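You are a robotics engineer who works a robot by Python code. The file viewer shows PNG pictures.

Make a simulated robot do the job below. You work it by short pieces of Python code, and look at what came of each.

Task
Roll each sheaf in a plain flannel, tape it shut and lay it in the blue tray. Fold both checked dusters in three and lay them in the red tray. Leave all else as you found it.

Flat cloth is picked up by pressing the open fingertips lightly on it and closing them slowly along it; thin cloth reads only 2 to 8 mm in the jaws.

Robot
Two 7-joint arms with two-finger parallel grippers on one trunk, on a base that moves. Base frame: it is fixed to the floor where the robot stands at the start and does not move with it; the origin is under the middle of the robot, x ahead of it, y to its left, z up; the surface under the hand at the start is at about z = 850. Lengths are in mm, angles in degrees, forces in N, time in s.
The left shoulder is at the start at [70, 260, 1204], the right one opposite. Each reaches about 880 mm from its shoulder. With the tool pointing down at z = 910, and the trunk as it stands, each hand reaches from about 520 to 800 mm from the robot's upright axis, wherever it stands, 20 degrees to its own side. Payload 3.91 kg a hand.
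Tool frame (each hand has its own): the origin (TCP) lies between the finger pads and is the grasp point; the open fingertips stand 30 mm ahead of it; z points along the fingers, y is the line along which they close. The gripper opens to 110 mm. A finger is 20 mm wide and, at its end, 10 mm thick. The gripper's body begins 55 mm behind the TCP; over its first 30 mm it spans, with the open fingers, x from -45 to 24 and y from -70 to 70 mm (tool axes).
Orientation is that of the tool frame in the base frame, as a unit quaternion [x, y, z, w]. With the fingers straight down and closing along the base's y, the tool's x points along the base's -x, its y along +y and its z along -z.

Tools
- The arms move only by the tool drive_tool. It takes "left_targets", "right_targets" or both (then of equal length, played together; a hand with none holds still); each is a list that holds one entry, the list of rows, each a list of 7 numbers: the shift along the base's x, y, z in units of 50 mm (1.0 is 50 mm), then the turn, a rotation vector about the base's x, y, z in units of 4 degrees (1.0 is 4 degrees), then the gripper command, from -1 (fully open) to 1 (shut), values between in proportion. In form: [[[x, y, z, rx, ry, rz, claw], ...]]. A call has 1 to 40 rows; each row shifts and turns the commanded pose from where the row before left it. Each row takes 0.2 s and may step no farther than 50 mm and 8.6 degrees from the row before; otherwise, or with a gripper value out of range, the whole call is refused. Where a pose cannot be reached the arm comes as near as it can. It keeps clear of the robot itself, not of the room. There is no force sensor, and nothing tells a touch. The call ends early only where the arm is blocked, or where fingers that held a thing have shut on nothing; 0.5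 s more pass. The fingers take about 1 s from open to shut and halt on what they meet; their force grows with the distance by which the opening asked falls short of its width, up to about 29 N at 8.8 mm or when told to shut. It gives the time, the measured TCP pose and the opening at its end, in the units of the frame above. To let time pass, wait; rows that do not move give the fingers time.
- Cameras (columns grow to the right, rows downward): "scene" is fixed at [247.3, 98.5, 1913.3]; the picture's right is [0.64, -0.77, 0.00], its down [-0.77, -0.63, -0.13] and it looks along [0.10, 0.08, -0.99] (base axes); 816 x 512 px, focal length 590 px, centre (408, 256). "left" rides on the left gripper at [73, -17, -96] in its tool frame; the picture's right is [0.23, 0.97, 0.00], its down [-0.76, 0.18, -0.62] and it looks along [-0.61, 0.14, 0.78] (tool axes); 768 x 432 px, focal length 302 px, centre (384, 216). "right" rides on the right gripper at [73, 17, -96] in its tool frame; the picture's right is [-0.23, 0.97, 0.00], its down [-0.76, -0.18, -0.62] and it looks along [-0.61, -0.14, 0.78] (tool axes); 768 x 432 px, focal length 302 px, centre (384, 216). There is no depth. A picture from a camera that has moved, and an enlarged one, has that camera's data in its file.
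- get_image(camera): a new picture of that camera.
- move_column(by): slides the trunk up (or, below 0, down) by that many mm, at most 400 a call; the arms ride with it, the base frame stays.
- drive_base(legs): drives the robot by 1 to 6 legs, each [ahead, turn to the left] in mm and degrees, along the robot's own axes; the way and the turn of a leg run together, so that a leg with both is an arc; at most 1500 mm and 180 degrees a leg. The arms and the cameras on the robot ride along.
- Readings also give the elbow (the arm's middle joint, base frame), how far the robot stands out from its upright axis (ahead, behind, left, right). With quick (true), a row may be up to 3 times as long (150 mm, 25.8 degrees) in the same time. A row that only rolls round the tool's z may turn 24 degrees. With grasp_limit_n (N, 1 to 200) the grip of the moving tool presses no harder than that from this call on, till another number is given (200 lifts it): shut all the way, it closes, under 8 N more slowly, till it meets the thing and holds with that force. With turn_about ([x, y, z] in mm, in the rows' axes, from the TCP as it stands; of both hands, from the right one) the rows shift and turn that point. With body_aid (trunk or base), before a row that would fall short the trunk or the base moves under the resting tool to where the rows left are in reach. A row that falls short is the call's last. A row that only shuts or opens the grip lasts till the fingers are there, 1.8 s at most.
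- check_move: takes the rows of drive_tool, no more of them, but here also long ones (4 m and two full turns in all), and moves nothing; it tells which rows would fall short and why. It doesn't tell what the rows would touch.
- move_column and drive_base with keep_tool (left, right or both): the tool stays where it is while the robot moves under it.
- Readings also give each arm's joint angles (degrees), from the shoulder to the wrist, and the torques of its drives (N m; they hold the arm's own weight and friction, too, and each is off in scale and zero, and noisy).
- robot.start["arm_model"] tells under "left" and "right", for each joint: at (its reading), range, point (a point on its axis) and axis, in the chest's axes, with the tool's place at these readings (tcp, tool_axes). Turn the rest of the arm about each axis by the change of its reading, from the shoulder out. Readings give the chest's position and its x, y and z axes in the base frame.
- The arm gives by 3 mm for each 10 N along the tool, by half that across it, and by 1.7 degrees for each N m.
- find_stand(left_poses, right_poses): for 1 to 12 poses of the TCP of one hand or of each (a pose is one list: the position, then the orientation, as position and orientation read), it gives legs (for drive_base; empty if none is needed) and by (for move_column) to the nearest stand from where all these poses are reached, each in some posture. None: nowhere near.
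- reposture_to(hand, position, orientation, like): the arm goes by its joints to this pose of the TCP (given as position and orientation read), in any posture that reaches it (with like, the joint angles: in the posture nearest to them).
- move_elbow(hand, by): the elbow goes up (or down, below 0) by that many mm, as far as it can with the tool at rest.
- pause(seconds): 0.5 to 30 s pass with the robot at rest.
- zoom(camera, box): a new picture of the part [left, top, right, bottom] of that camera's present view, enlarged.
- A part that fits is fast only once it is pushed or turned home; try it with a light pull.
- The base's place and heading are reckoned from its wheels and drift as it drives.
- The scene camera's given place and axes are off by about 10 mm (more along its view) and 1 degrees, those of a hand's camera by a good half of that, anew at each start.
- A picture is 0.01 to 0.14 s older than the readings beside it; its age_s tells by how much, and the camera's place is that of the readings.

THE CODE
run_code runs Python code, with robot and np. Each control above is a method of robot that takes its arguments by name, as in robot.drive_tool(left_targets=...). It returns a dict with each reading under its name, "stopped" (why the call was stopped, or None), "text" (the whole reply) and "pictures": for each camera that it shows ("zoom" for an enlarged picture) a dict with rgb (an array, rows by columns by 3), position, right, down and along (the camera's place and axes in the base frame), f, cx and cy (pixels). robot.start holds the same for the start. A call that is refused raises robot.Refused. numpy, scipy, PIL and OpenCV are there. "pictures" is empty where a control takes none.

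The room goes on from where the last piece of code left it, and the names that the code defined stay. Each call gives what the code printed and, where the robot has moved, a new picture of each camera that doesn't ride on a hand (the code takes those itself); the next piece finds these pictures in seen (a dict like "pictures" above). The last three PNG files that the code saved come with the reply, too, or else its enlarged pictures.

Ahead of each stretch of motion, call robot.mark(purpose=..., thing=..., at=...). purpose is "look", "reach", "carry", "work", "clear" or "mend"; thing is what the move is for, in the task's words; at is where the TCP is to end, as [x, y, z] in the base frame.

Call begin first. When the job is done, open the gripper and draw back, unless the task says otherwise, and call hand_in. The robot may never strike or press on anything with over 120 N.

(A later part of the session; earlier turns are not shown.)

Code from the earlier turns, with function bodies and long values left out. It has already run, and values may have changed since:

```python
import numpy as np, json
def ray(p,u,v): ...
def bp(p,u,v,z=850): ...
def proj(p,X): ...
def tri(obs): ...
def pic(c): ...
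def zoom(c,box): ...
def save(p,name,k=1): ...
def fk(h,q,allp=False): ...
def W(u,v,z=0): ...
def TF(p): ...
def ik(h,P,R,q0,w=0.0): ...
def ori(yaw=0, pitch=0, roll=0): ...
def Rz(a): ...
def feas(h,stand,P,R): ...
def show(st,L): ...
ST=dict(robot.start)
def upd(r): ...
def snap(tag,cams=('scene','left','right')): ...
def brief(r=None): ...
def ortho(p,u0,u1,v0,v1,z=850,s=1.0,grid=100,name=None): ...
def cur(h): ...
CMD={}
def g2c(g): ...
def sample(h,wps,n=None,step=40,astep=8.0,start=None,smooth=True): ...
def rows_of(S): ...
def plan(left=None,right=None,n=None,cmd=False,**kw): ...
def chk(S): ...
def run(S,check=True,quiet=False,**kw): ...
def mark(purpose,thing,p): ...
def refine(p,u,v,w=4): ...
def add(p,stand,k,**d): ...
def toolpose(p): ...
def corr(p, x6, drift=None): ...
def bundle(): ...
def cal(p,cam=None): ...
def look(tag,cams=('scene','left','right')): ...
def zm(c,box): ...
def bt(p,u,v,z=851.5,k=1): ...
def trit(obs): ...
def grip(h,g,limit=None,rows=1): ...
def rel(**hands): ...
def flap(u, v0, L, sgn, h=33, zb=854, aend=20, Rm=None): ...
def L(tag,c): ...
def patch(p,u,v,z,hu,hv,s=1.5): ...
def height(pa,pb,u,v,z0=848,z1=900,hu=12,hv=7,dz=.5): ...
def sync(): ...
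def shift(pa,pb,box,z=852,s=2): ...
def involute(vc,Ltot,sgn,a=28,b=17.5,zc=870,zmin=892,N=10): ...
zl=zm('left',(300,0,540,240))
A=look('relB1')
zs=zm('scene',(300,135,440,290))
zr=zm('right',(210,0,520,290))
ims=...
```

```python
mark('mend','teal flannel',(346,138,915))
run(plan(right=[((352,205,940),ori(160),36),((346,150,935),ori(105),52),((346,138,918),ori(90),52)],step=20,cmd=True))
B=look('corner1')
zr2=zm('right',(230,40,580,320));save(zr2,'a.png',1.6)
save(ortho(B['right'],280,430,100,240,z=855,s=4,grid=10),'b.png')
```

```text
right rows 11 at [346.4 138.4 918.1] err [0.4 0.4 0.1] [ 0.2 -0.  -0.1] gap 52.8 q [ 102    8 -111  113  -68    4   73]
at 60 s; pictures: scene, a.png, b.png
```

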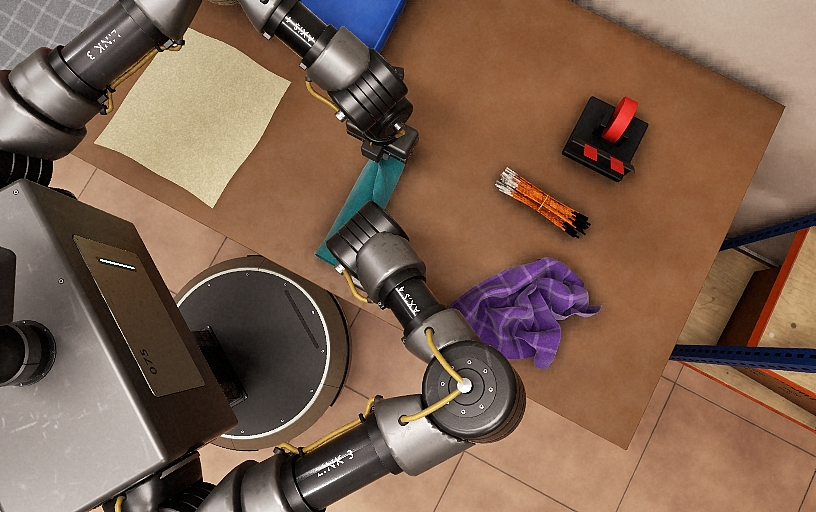

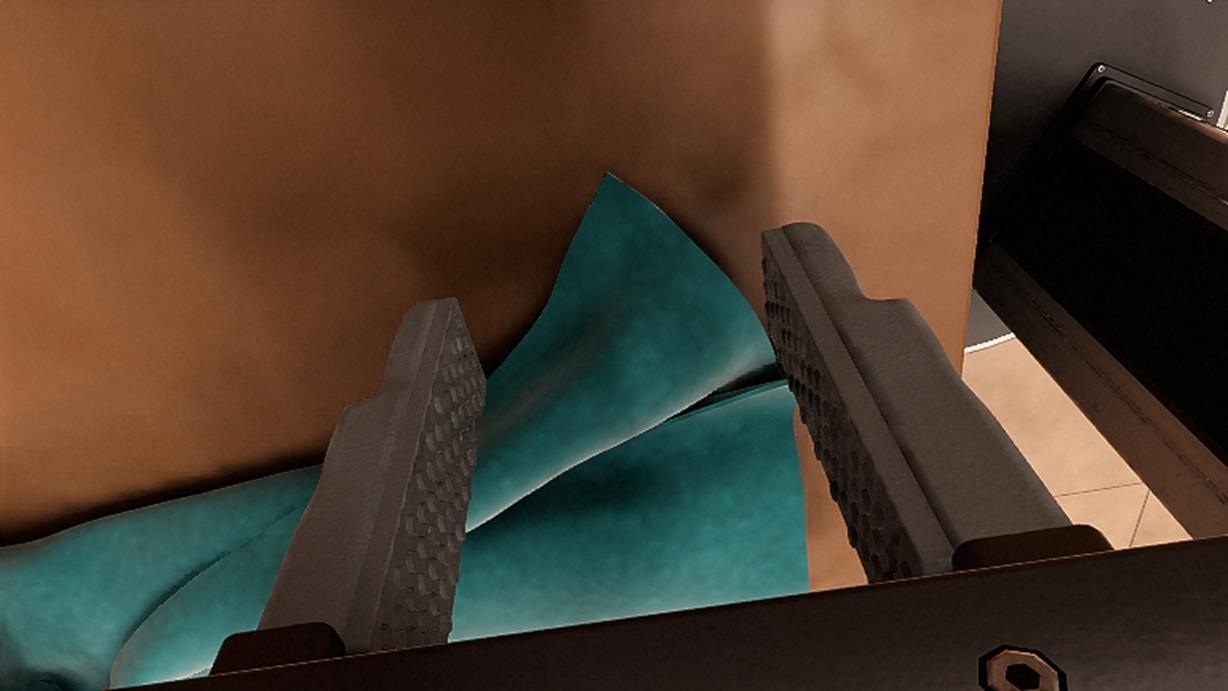

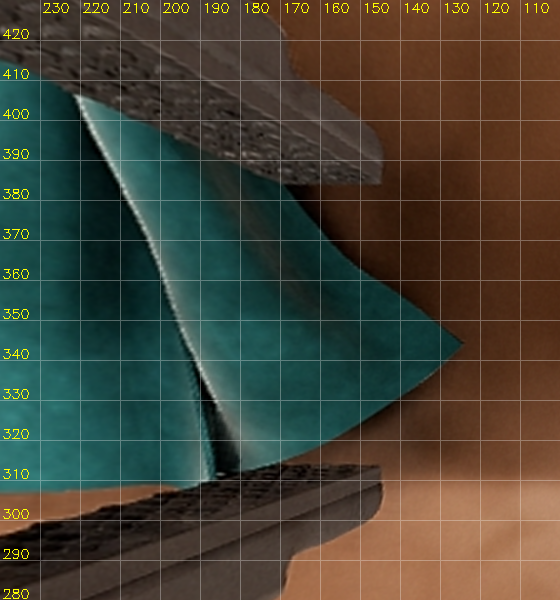

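```python
run(plan(right=[((343,140,890),ori(90),48),((343,140,880.2),ori(90),48)],step=14,cmd=True))
rel(right=[(0,0,0,g) for g in(38,28,18,8,0,0)])
B=look('corner2')
save(zm('right',(230,40,580,320)),'a.png',1.6)
```

```text
right rows 3 at [343.8 139.9 879.9] err [ 0.8 -0.1 -0.3] [0.1 0.1 0.1] gap 48.7 q [  97    7 -113  111  -67   -1   72]
right [344.2 140.3 880.1] gap 2.2 tq [20.45, 1.87, 7.1, -0.1, -0.12, 0.06, -0.05]
at 64 s; pictures: scene, a.png
```

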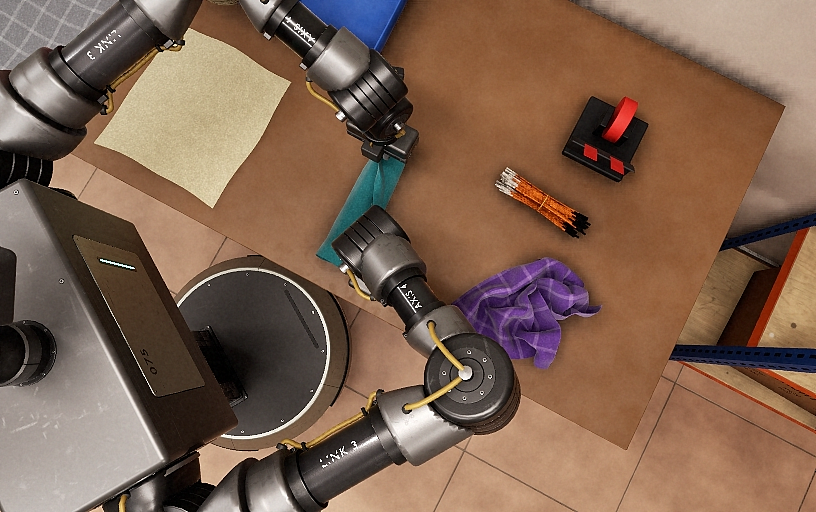

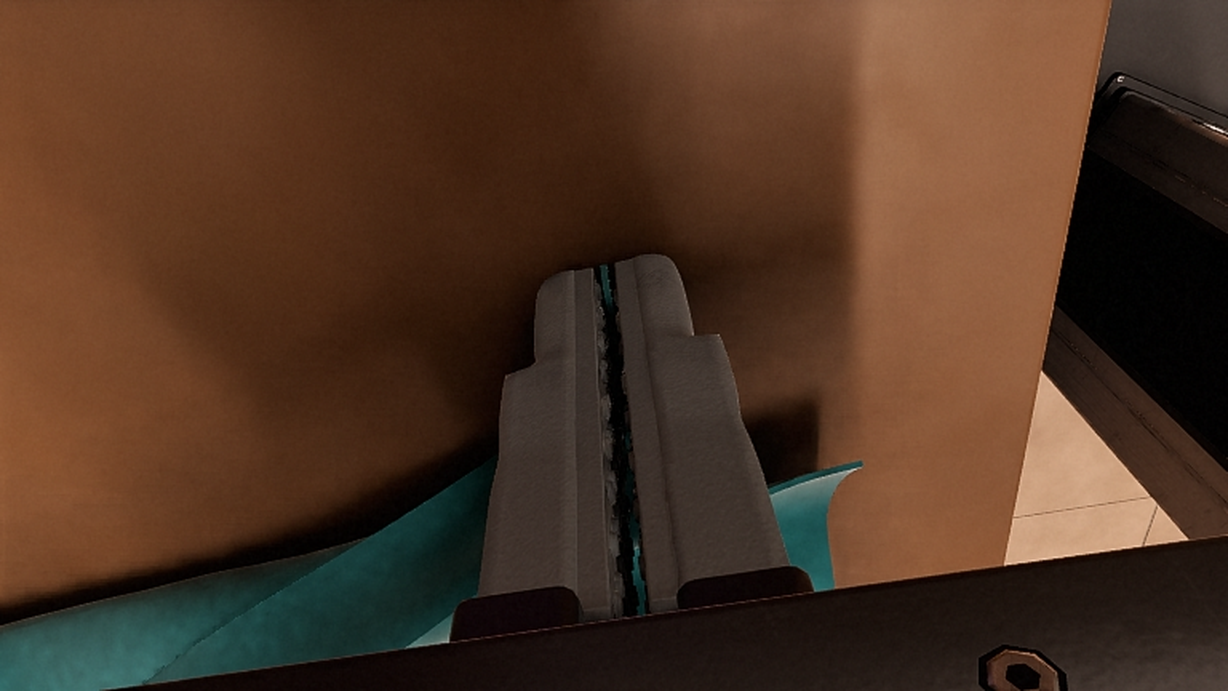

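```python
ir=involute(217,80,-1,zmin=895)
us=np.linspace(343,327,len(ir))
S={'right':[(CMD['right'][0],CMD['right'][1],0)]+[(np.array([u,v+2,z+30]),CMD['right'][1],0) for u,(v,z) in zip(us[1:],ir[1:])]}
mark('mend','teal flannel',S['right'][-1][0])
run(S)
A=look('overB2')
zs=zm('scene',(300,135,440,290))
save(np.vstack([A['left']['rgb'],A['right']['rgb']]),'a.png',1.5);save(zs,'b.png',1.5)
```

```text
right rows 10 at [328.2 225.5 925.4] err [1.2 0.9 0.5] [0.1 0.1 0.1] gap 2.2 q [ 102   -4 -106  116  -69    4   88]
at 66 s; pictures: scene, a.png, b.png
```

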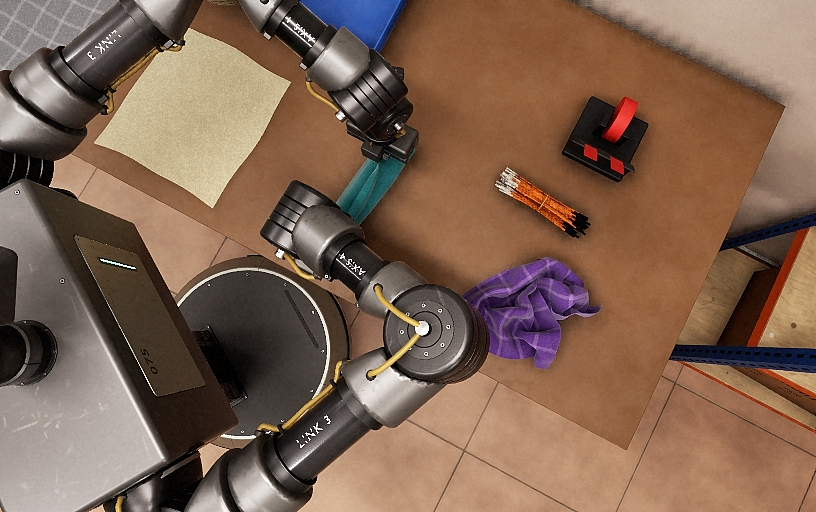

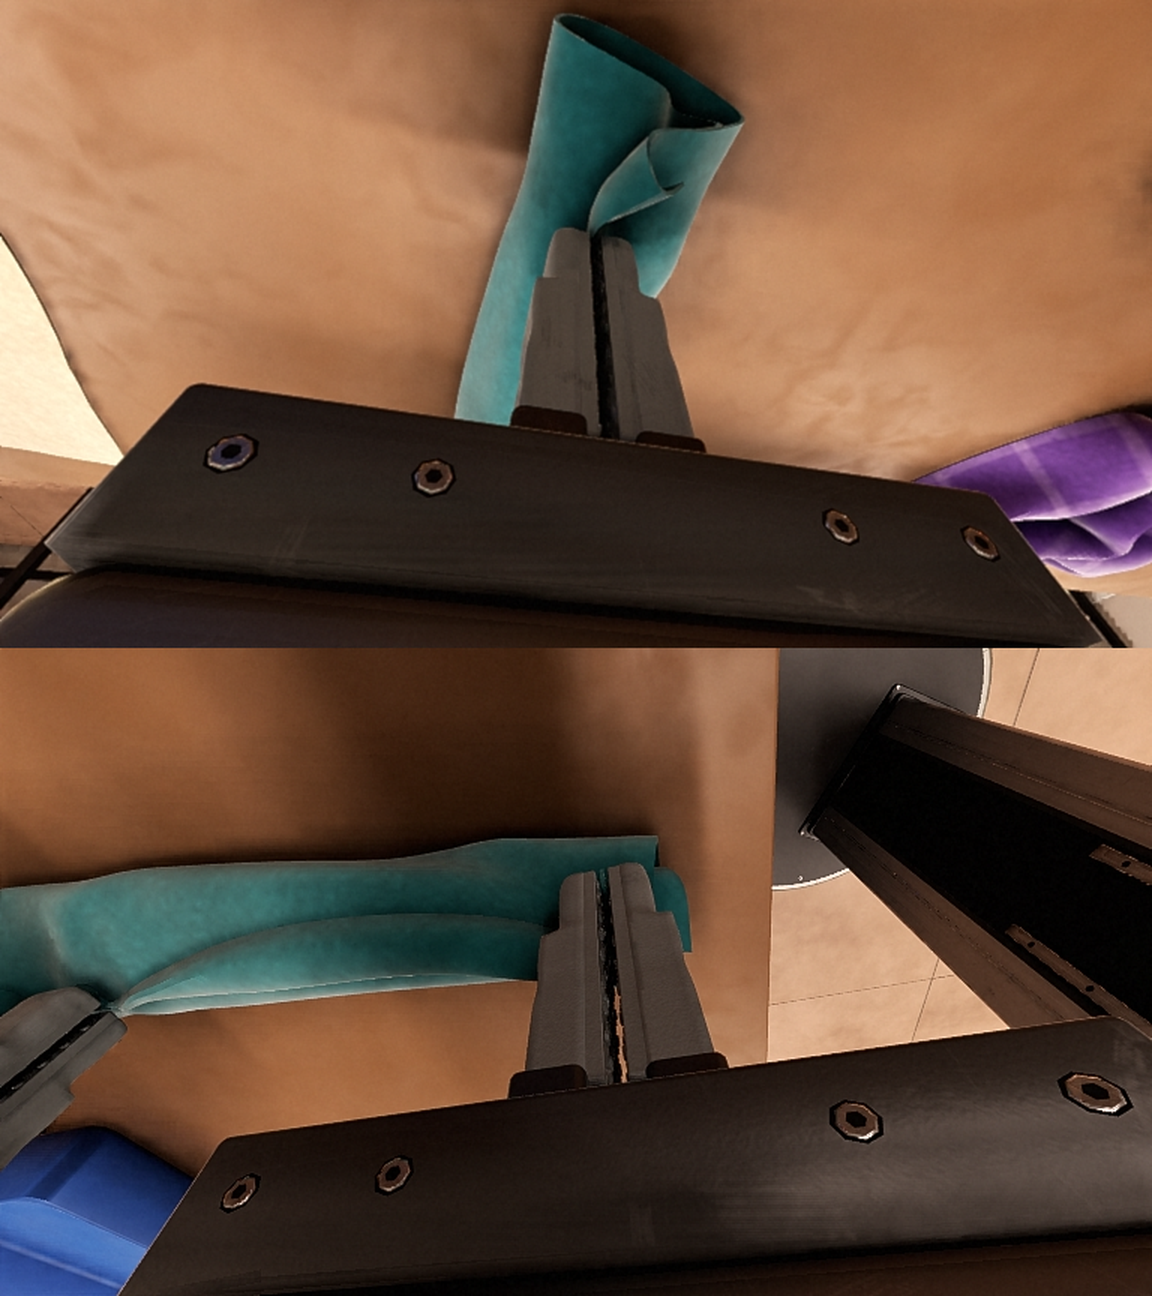

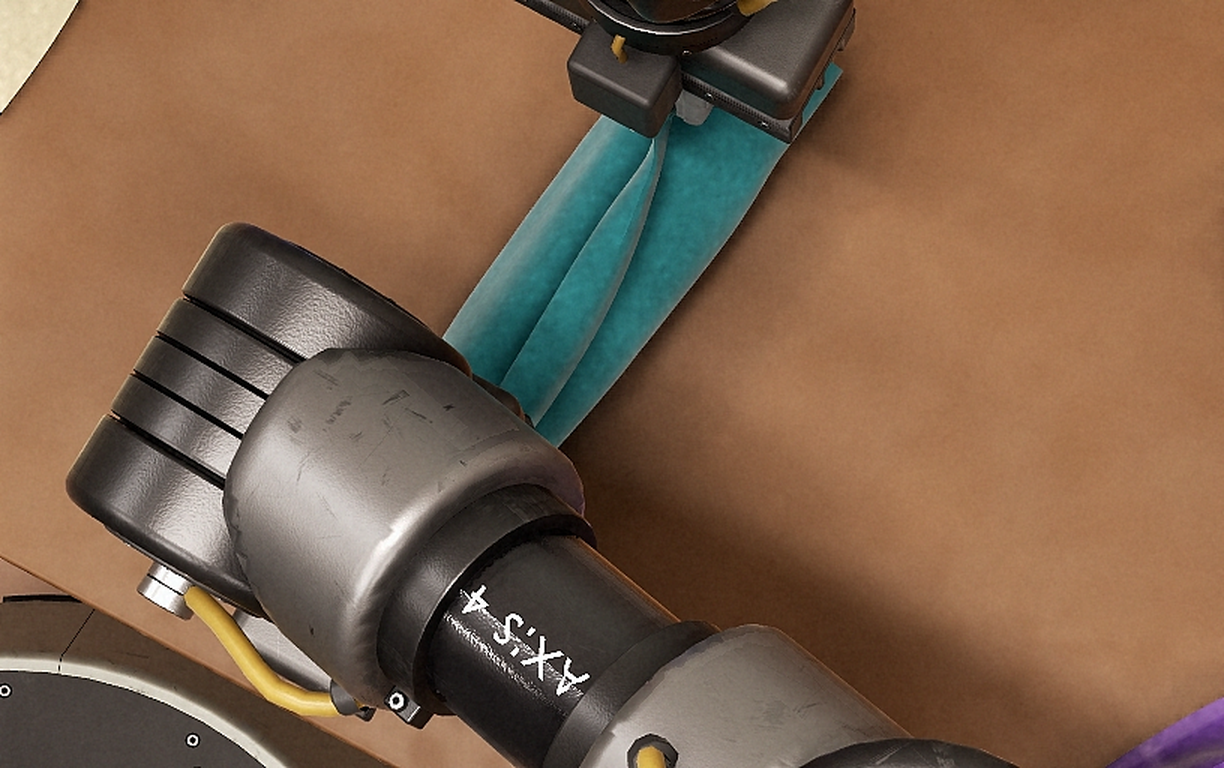

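```python
zr=zm('right',(0,90,480,300));zl=zm('left',(280,0,540,290))
ims=[ortho(p,280,600,170,300,z=885,s=3,grid=25) for p in(zs,zl,zr)]
save(np.hstack(ims),'b.png')
for u in(420,445,470,495):
    print(u,[(v,)+height(zs,zr,u,v,z0=865,z1=905,dz=1,hu=12,hv=6) for v in(235,225,215,207,200)])
```

```text
420 [(235, 891.0, 0.4), (225, 902.0, 0.55), (215, 893.0, 0.71), (207, 868.0, 0.91), (200, 867.0, 0.96)]
445 [(235, 888.0, 0.36), (225, 896.0, 0.5), (215, 892.0, 0.71), (207, 894.0, 0.81), (200, 865.0, 0.88)]
470 [(235, 904.0, 0.32), (225, 903.0, 0.45), (215, 895.0, 0.82), (207, 901.0, 0.75), (200, 865.0, 0.72)]
495 [(235, 895.0, 0.33), (225, 896.0, 0.8), (215, 894.0, 0.64), (207, 880.0, 0.3), (200, 876.0, 0.25)]
at 66 s; pictures: b.png
```

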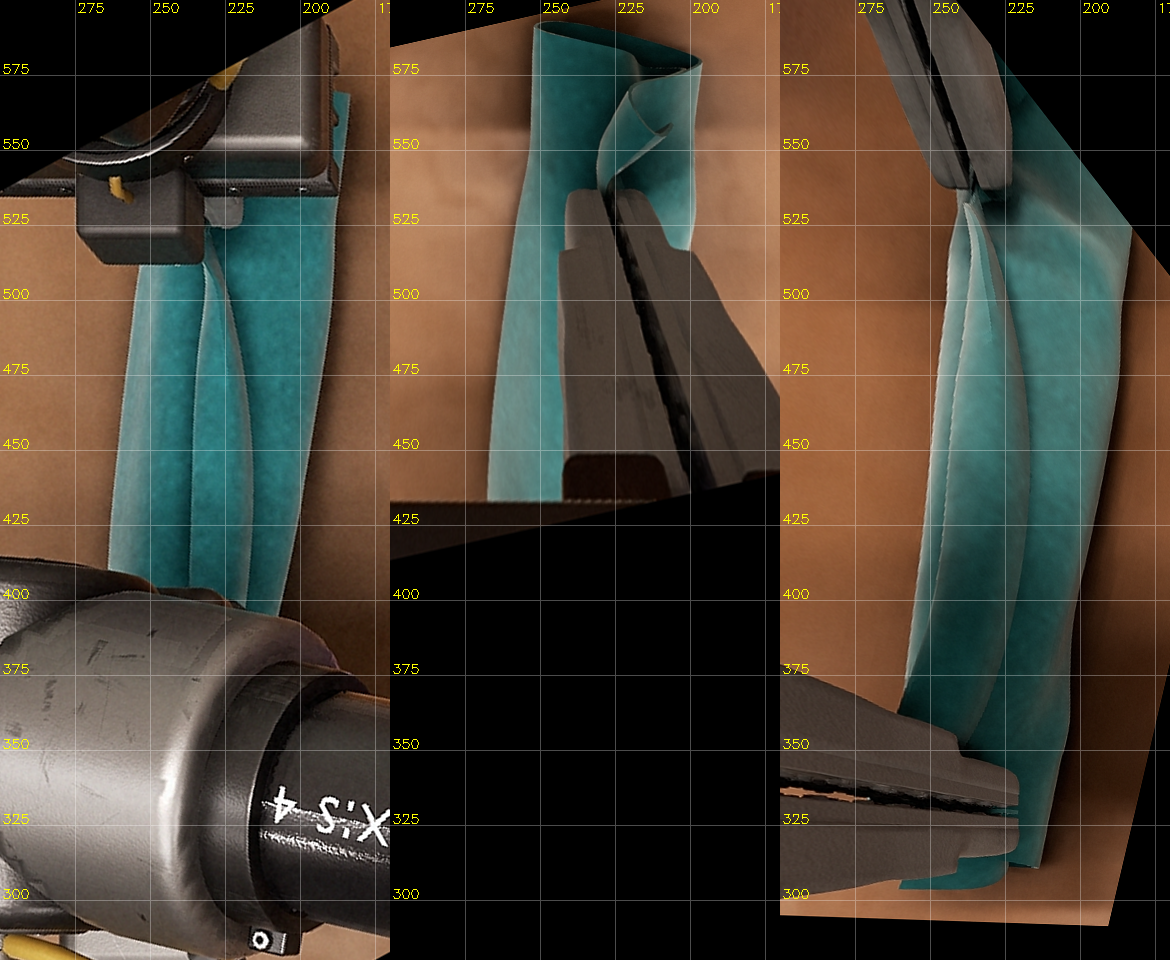

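```python
print(CMD['left'][0])
mark('work','teal flannel',(530,256,917))
rel(left=[(0,1,-4,0),(0,0,-1,0),(0,3,0,14),(0,4,0,22),(0,5,0,22),(0,5,-1,22),(0,5,-1.5,22),(0,5,-2,22)])
A=look('relB2')
zs=zm('scene',(300,135,440,290))
save(np.vstack([A['left']['rgb'],A['right']['rgb']]),'a.png',1.5);save(zs,'b.png',1.5)
```

```text
[530.   229.36 923.94]
left [530.7 257.9 915.7] gap 22.3 tq [16.26, -0.06, 6.85, -1.16, -0.18, -0.08, -0.1]
at 68 s; pictures: scene, a.png, b.png
```

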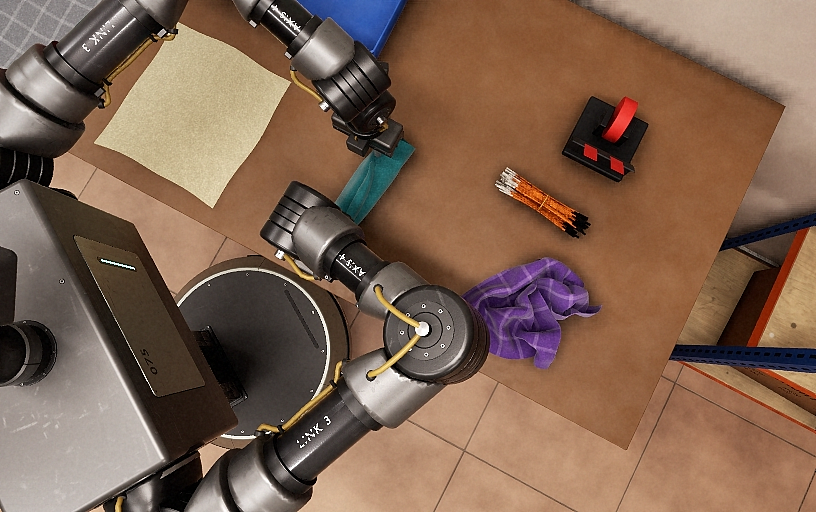

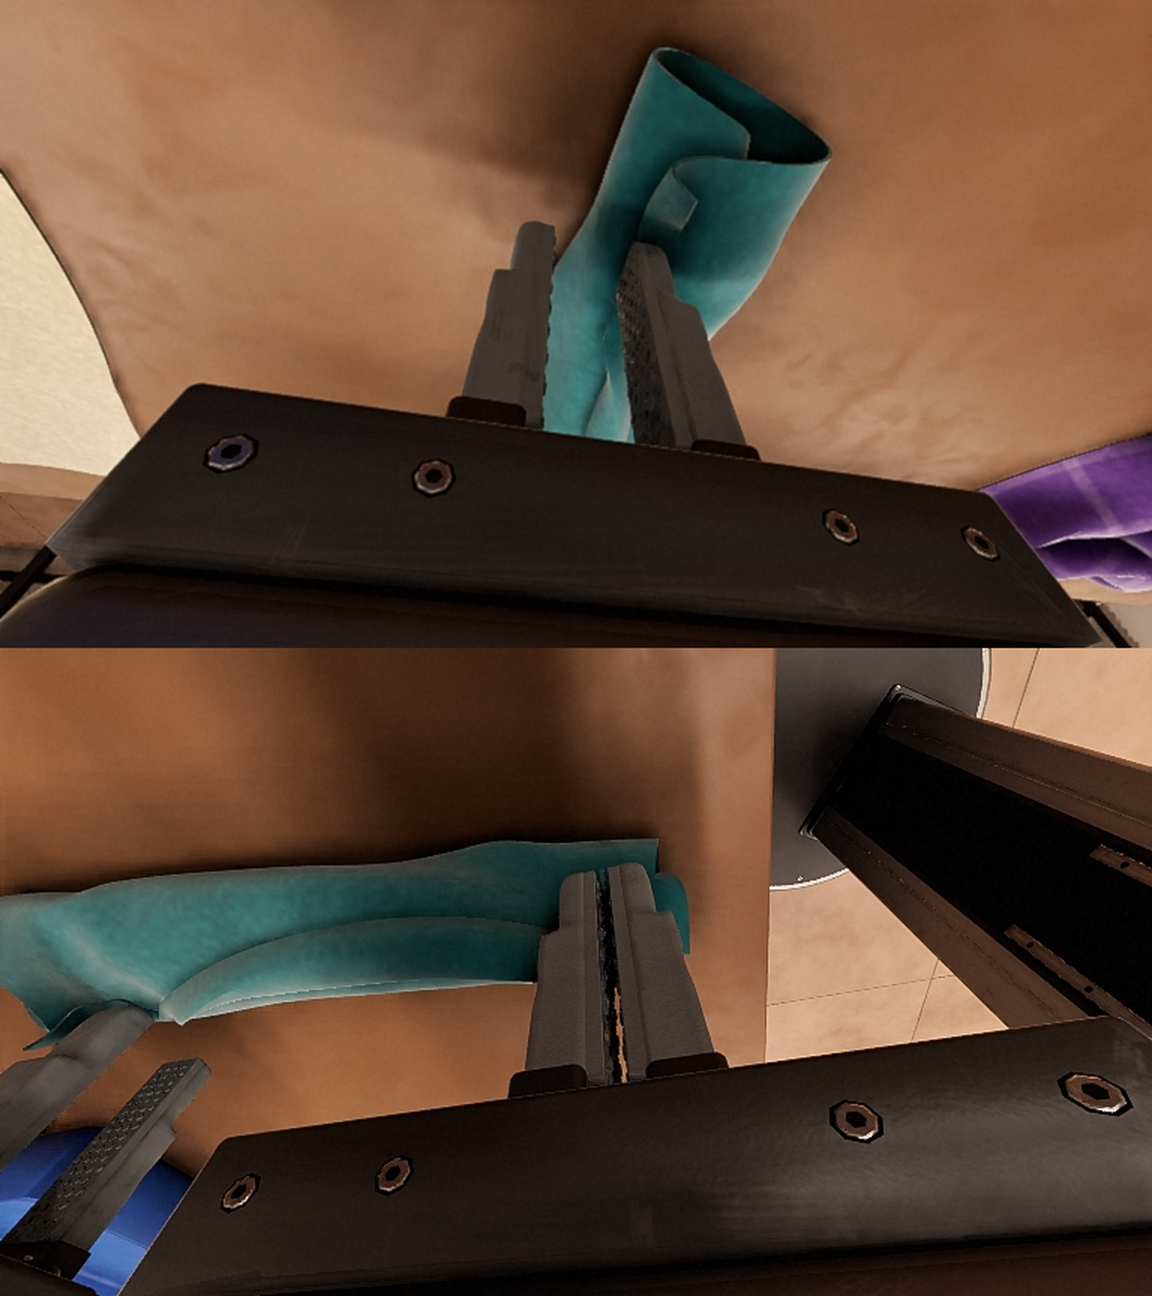

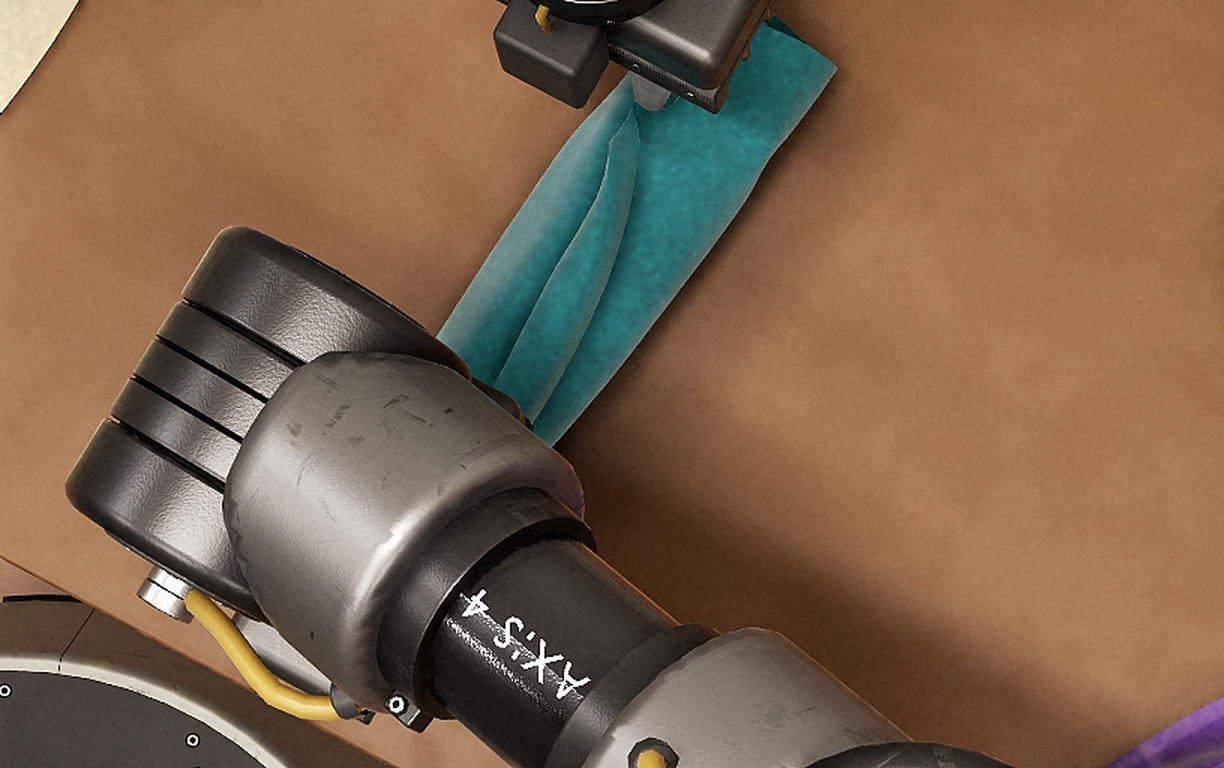

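```python
zr=zm('right',(0,90,480,300))
ims=[ortho(p,380,600,170,300,z=889,s=4,grid=10) for p in(zs,zr)]
save(np.hstack(ims),'b.png')
for u in(440,465,490,510):
    print(u,[(v,)+height(zs,zr,u,v,z0=878,z1=902,dz=.5,hu=14,hv=4) for v in(240,232,226,220,214,208,202)])
```

```text
440 [(240, 901.0, 0.66), (232, 878.0, 0.3), (226, 897.5, 0.81), (220, 890.5, 0.76), (214, 890.0, 0.84), (208, 878.5, 0.69), (202, 880.0, 0.21)]
465 [(240, 900.5, 0.87), (232, 901.5, 0.52), (226, 893.0, 0.83), (220, 890.5, 0.85), (214, 895.0, 0.67), (208, 881.0, 0.71), (202, 878.0, 0.44)]
490 [(240, 900.5, 0.64), (232, 886.5, 0.84), (226, 891.0, 0.83), (220, 892.5, 0.66), (214, 884.5, 0.56), (208, 882.0, 0.53), (202, 878.0, 0.43)]
510 [(240, 886.5, 0.68), (232, 887.0, 0.73), (226, 886.5, 0.52), (220, 886.0, 0.33), (214, 885.5, 0.45), (208, 883.0, 0.34), (202, 878.0, 0.43)]
at 68 s; pictures: b.png
```

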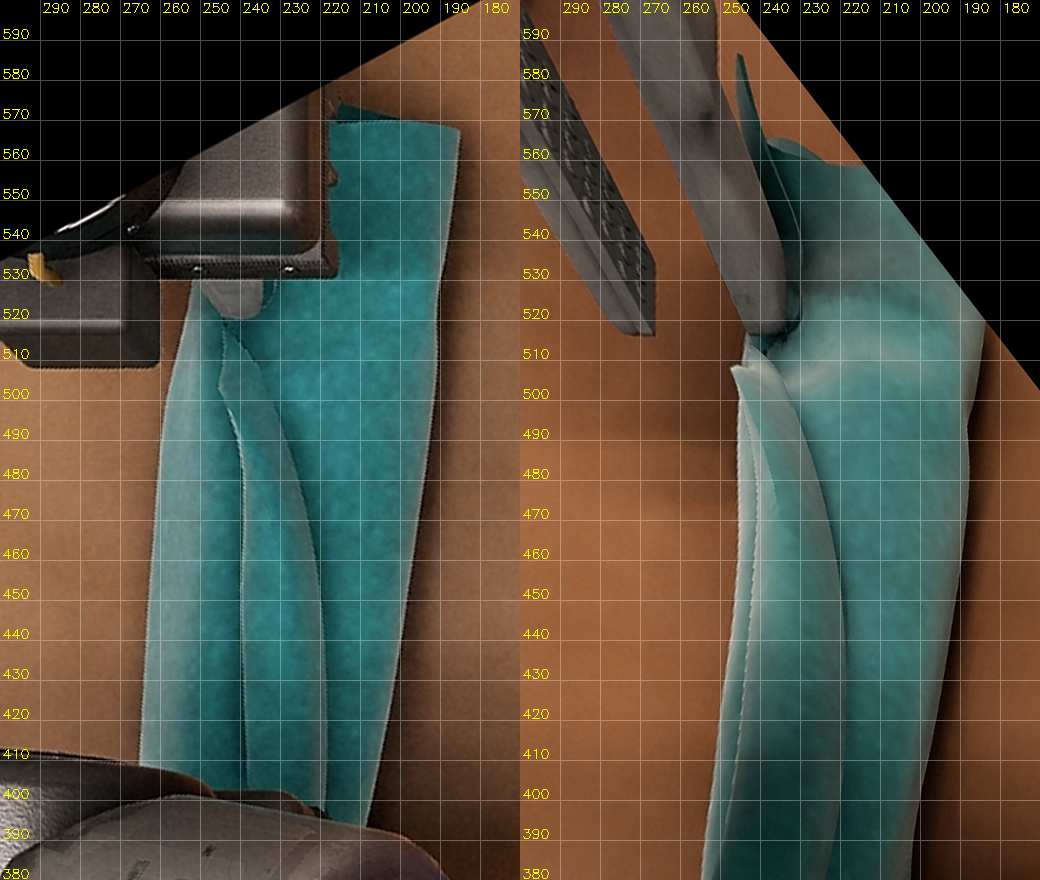

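```python
mark('work','teal flannel',(482,270,915))
run(plan(left=[((528,259,932),ori(180),28),((495,236,936),ori(178),32),((482,231,926),ori(175),32),((482,231,918.6),ori(175),32)],step=16,cmd=True))
rel(left=[(0,7,0,32)]*4+[(0,5,-1,32),(0,4,-1.5,32),(0,3,-1.5,32)])
A=look('strokeB')
zs=zm('scene',(300,135,440,290))
save(np.vstack([A['left']['rgb'],A['right']['rgb']]),'a.png',1.5);save(zs,'b.png',1.5)
```

```text
left rows 6 at [483.3 231.5 919.3] err [1.3 0.5 0.7] [-0.  -0.1  0. ] gap 30.0 q [ 103   10 -116  101  -65    9   26]
left [483.6 271.7 915.3] gap 30.0 tq [15.54, 0.04, 7.23, -0.92, -0.06, -0.05, -0.14]
at 71 s; pictures: scene, a.png, b.png
```

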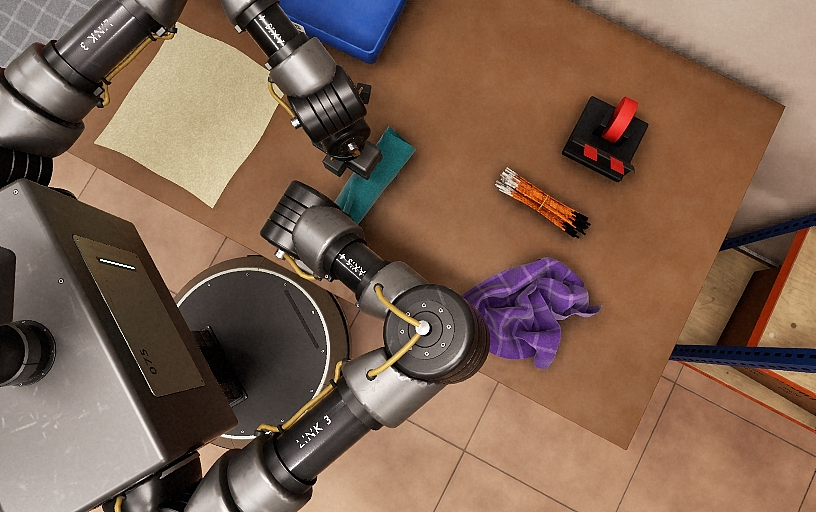

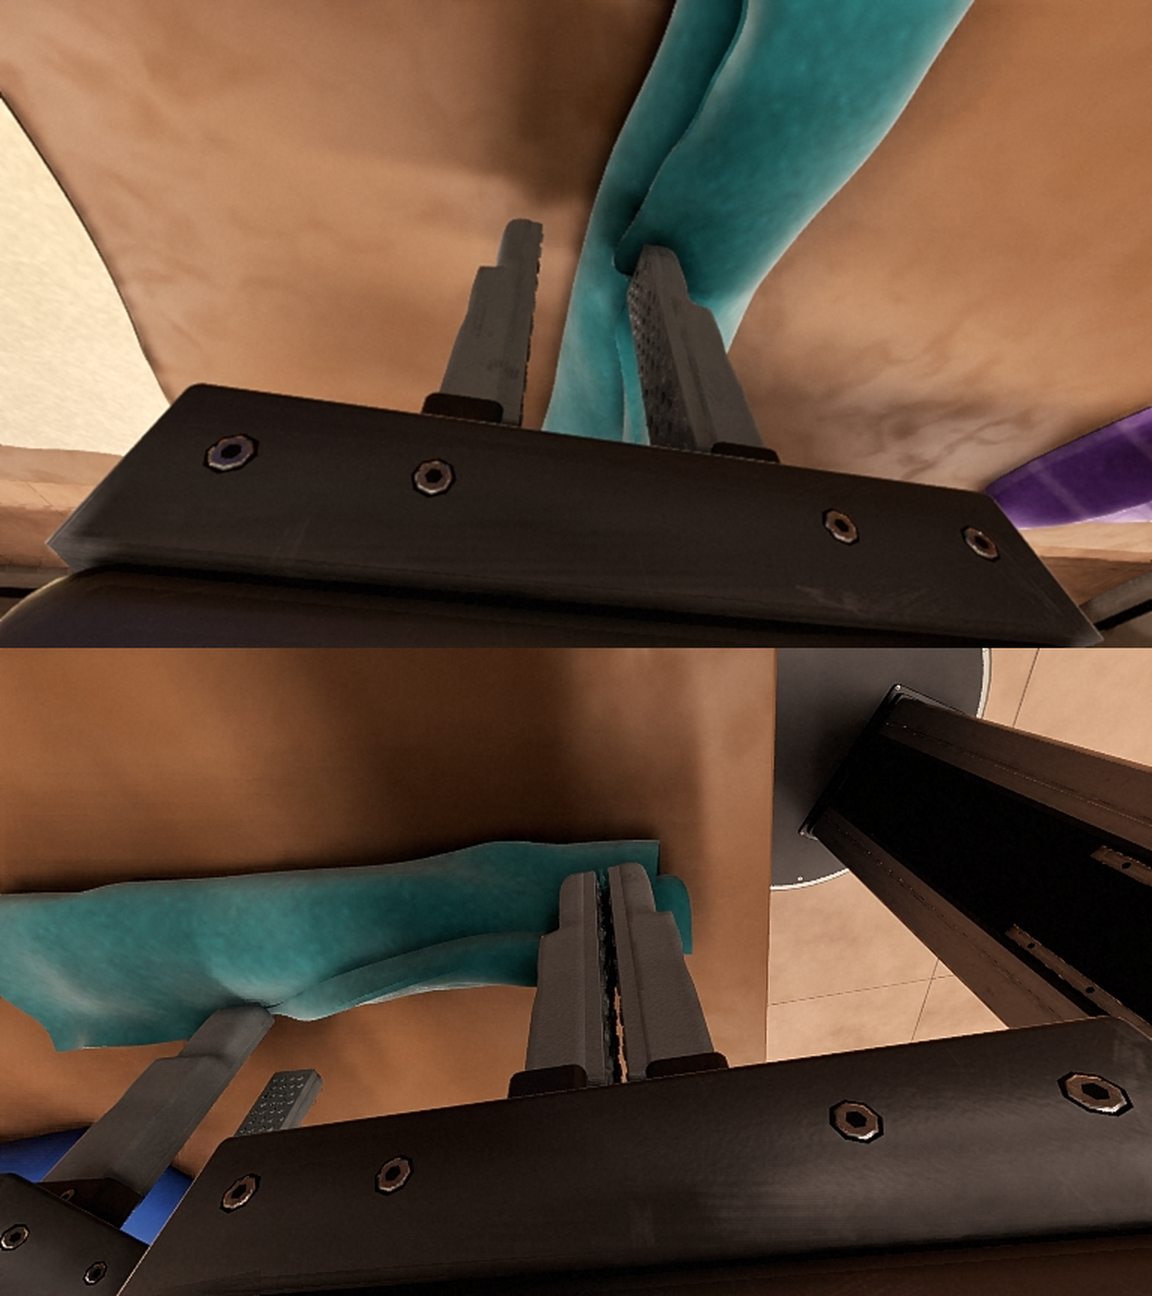

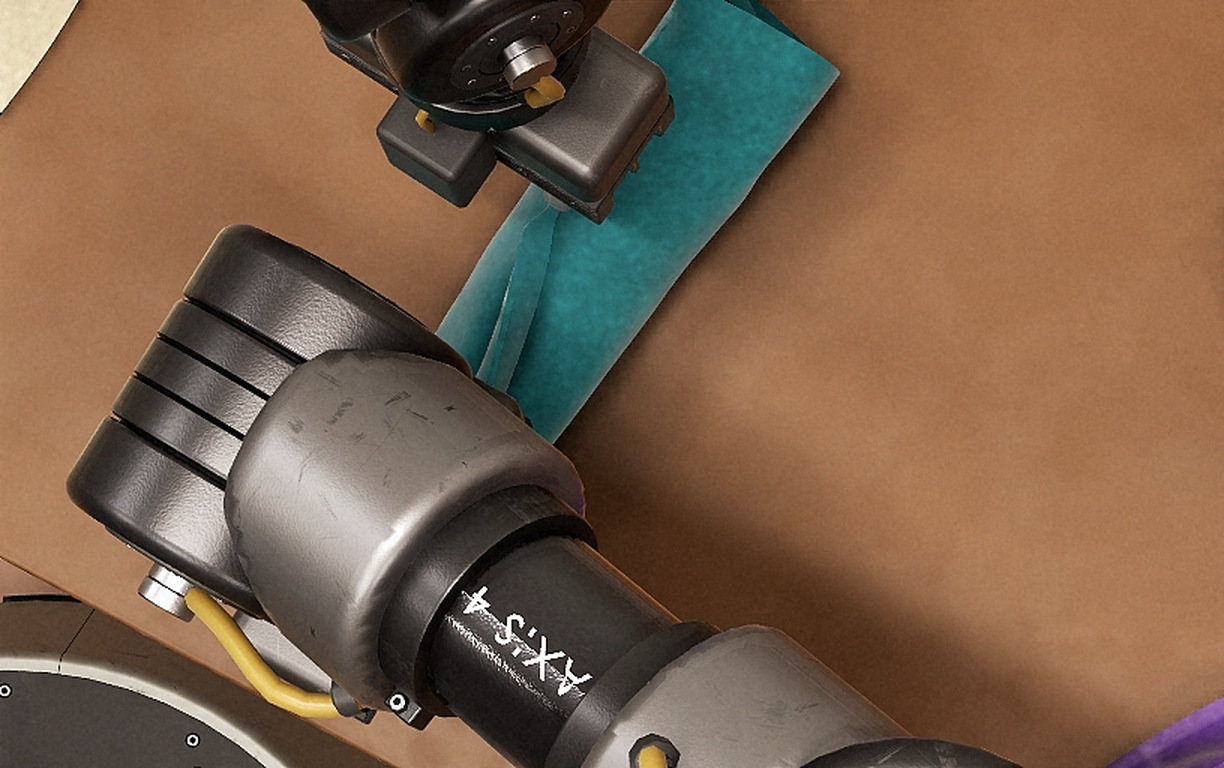

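```python
print(CMD['right'][0])
mark('work','teal flannel',(328,238,919))
rel(right=[(0,5,-1,0),(0,5,-2,0),(0,4,-3,0),(0,0,0,16),(0,0,0,30),(0,0,0,30)])
A=look('relB3')
zr=zm('right',(100,70,520,330));save(zr,'a.png',1.6)
ims=[ortho(p,280,540,180,310,z=887,s=3.5,grid=10) for p in(A['scene'],zr)]
save(np.hstack(ims),'b.png')
```

```text
[327.   224.55 924.92]
right [327.7 239.3 919.3] gap 30.2 tq [18.55, 2.17, 7.24, -0.7, -0.02, 0.02, -0.03]
at 73 s; pictures: scene, a.png, b.png
```

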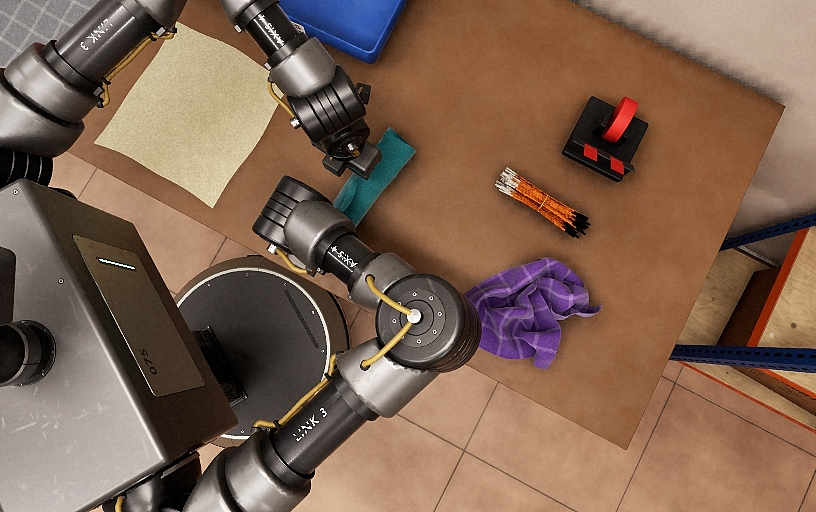

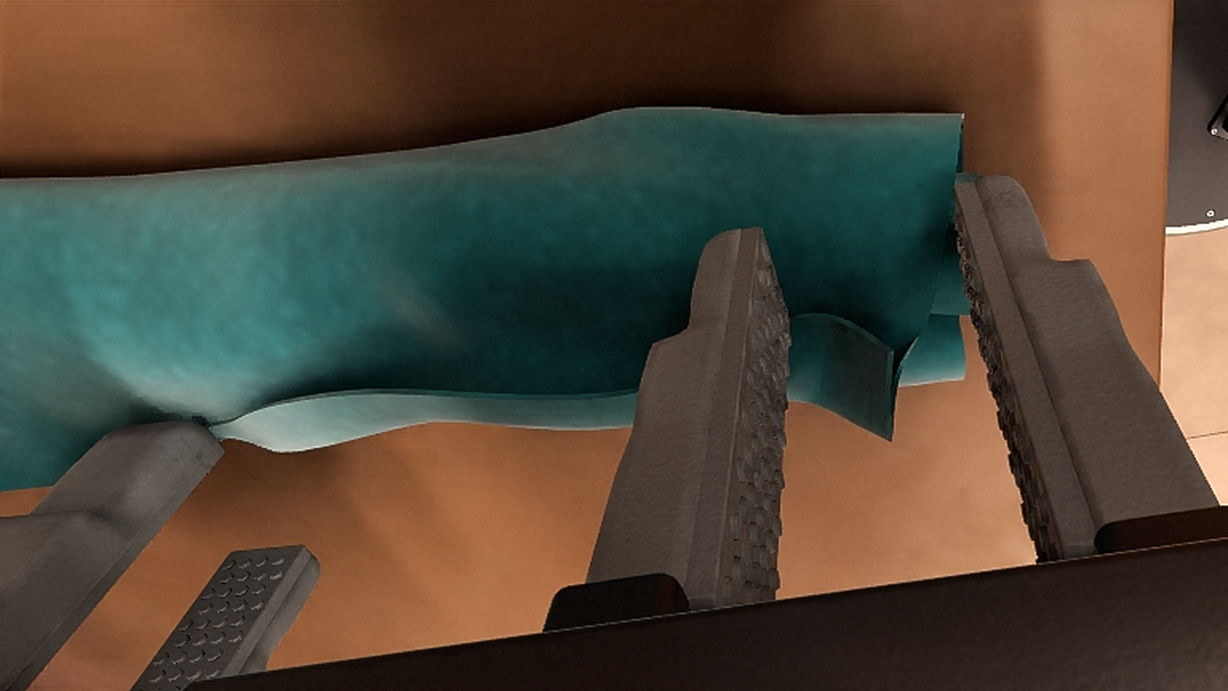

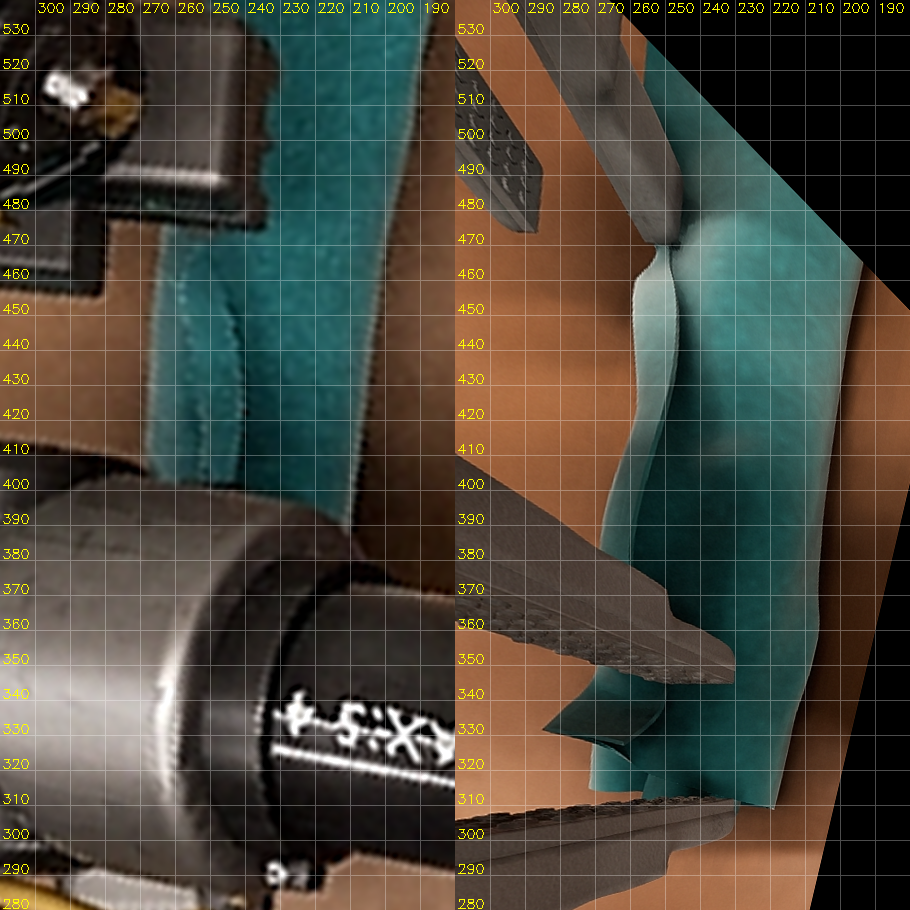

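```python
mark('work','teal flannel',(352,268,913))
run(plan(right=[((345,236,920),ori(88),54),((350,240,917.8),ori(86),54),((351,254,917),ori(86),54),((352,262,915.5),ori(86),54),((352,268,913),ori(86),54)],step=8,cmd=True))
A=look('relB4')
zr=zm('right',(100,70,520,330));save(zr,'a.png',1.6);print(ST['right_joint torques'])
save(A['left'],'b.png',1.5)
```

```text
right rows 7 at [352.8 269.2 913.8] err [0.8 1.2 0.8] [-0.1  0.2  0. ] gap 54.5 q [ 100  -11 -106  107  -70    4   90]
[17.74, 2.96, 7.36, -0.46, 0.25, -0.03, -0.04]
at 75 s; pictures: scene, a.png, b.png
```

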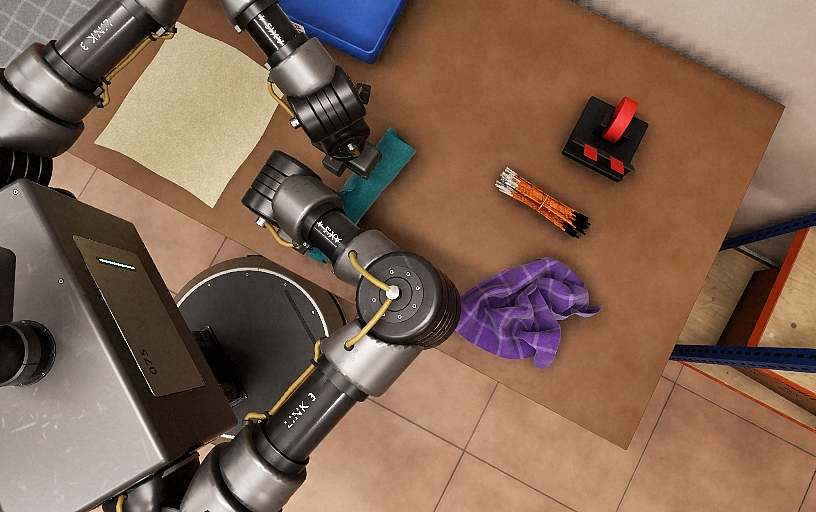

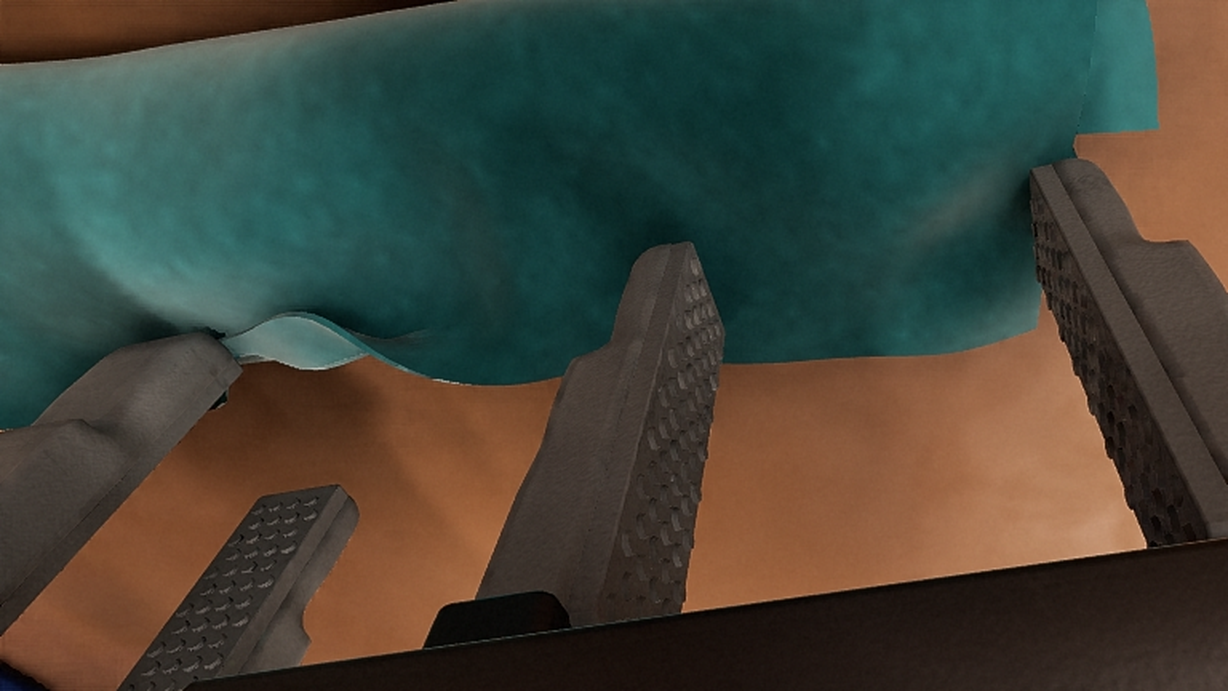

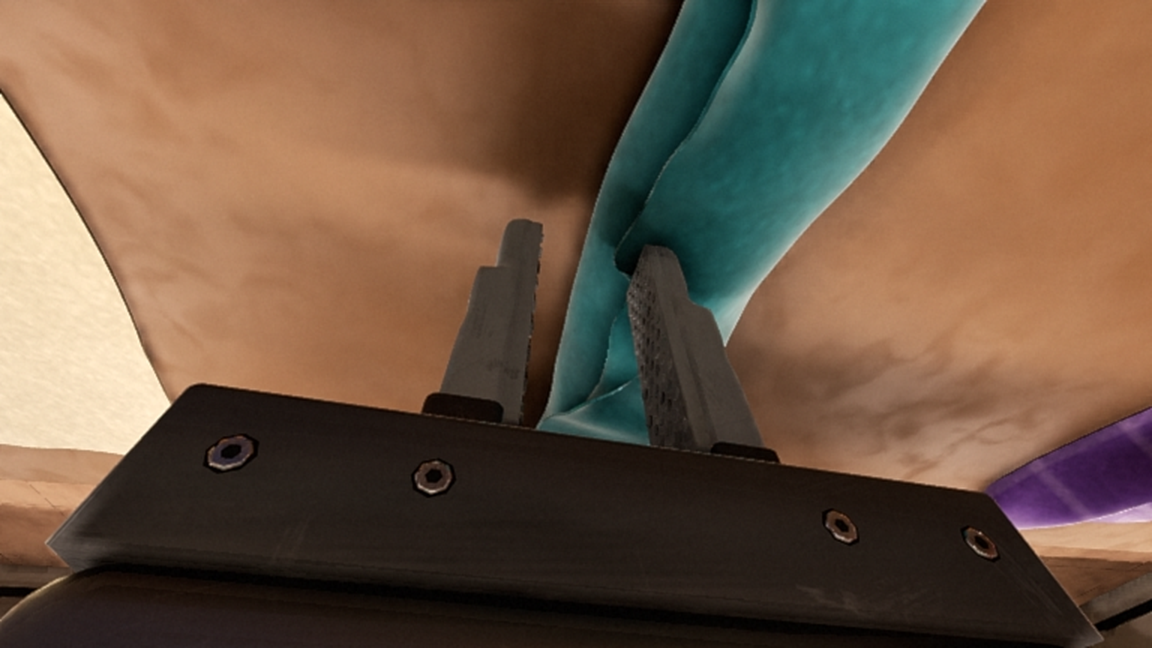

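```python
mark('clear','teal flannel',(490,320,950))
run(plan(left=[((482,276,913.5),None,32),((483,284,911),None,32),((486,300,922),None,32),((495,325,950),None,32)],step=12,cmd=True))
A=look('relB5')
zr=zm('right',(0,70,520,330));save(zr,'a.png',1.6)
save(A['left'],'b.png',1.5)
```

```text
left rows 6 at [495.7 326.9 951. ] err [0.7 1.9 1. ] [-0.1 -0.2  0. ] gap 30.0 q [ 109   24 -116  118  -66    7   27]
at 77 s; pictures: scene, a.png, b.png
```

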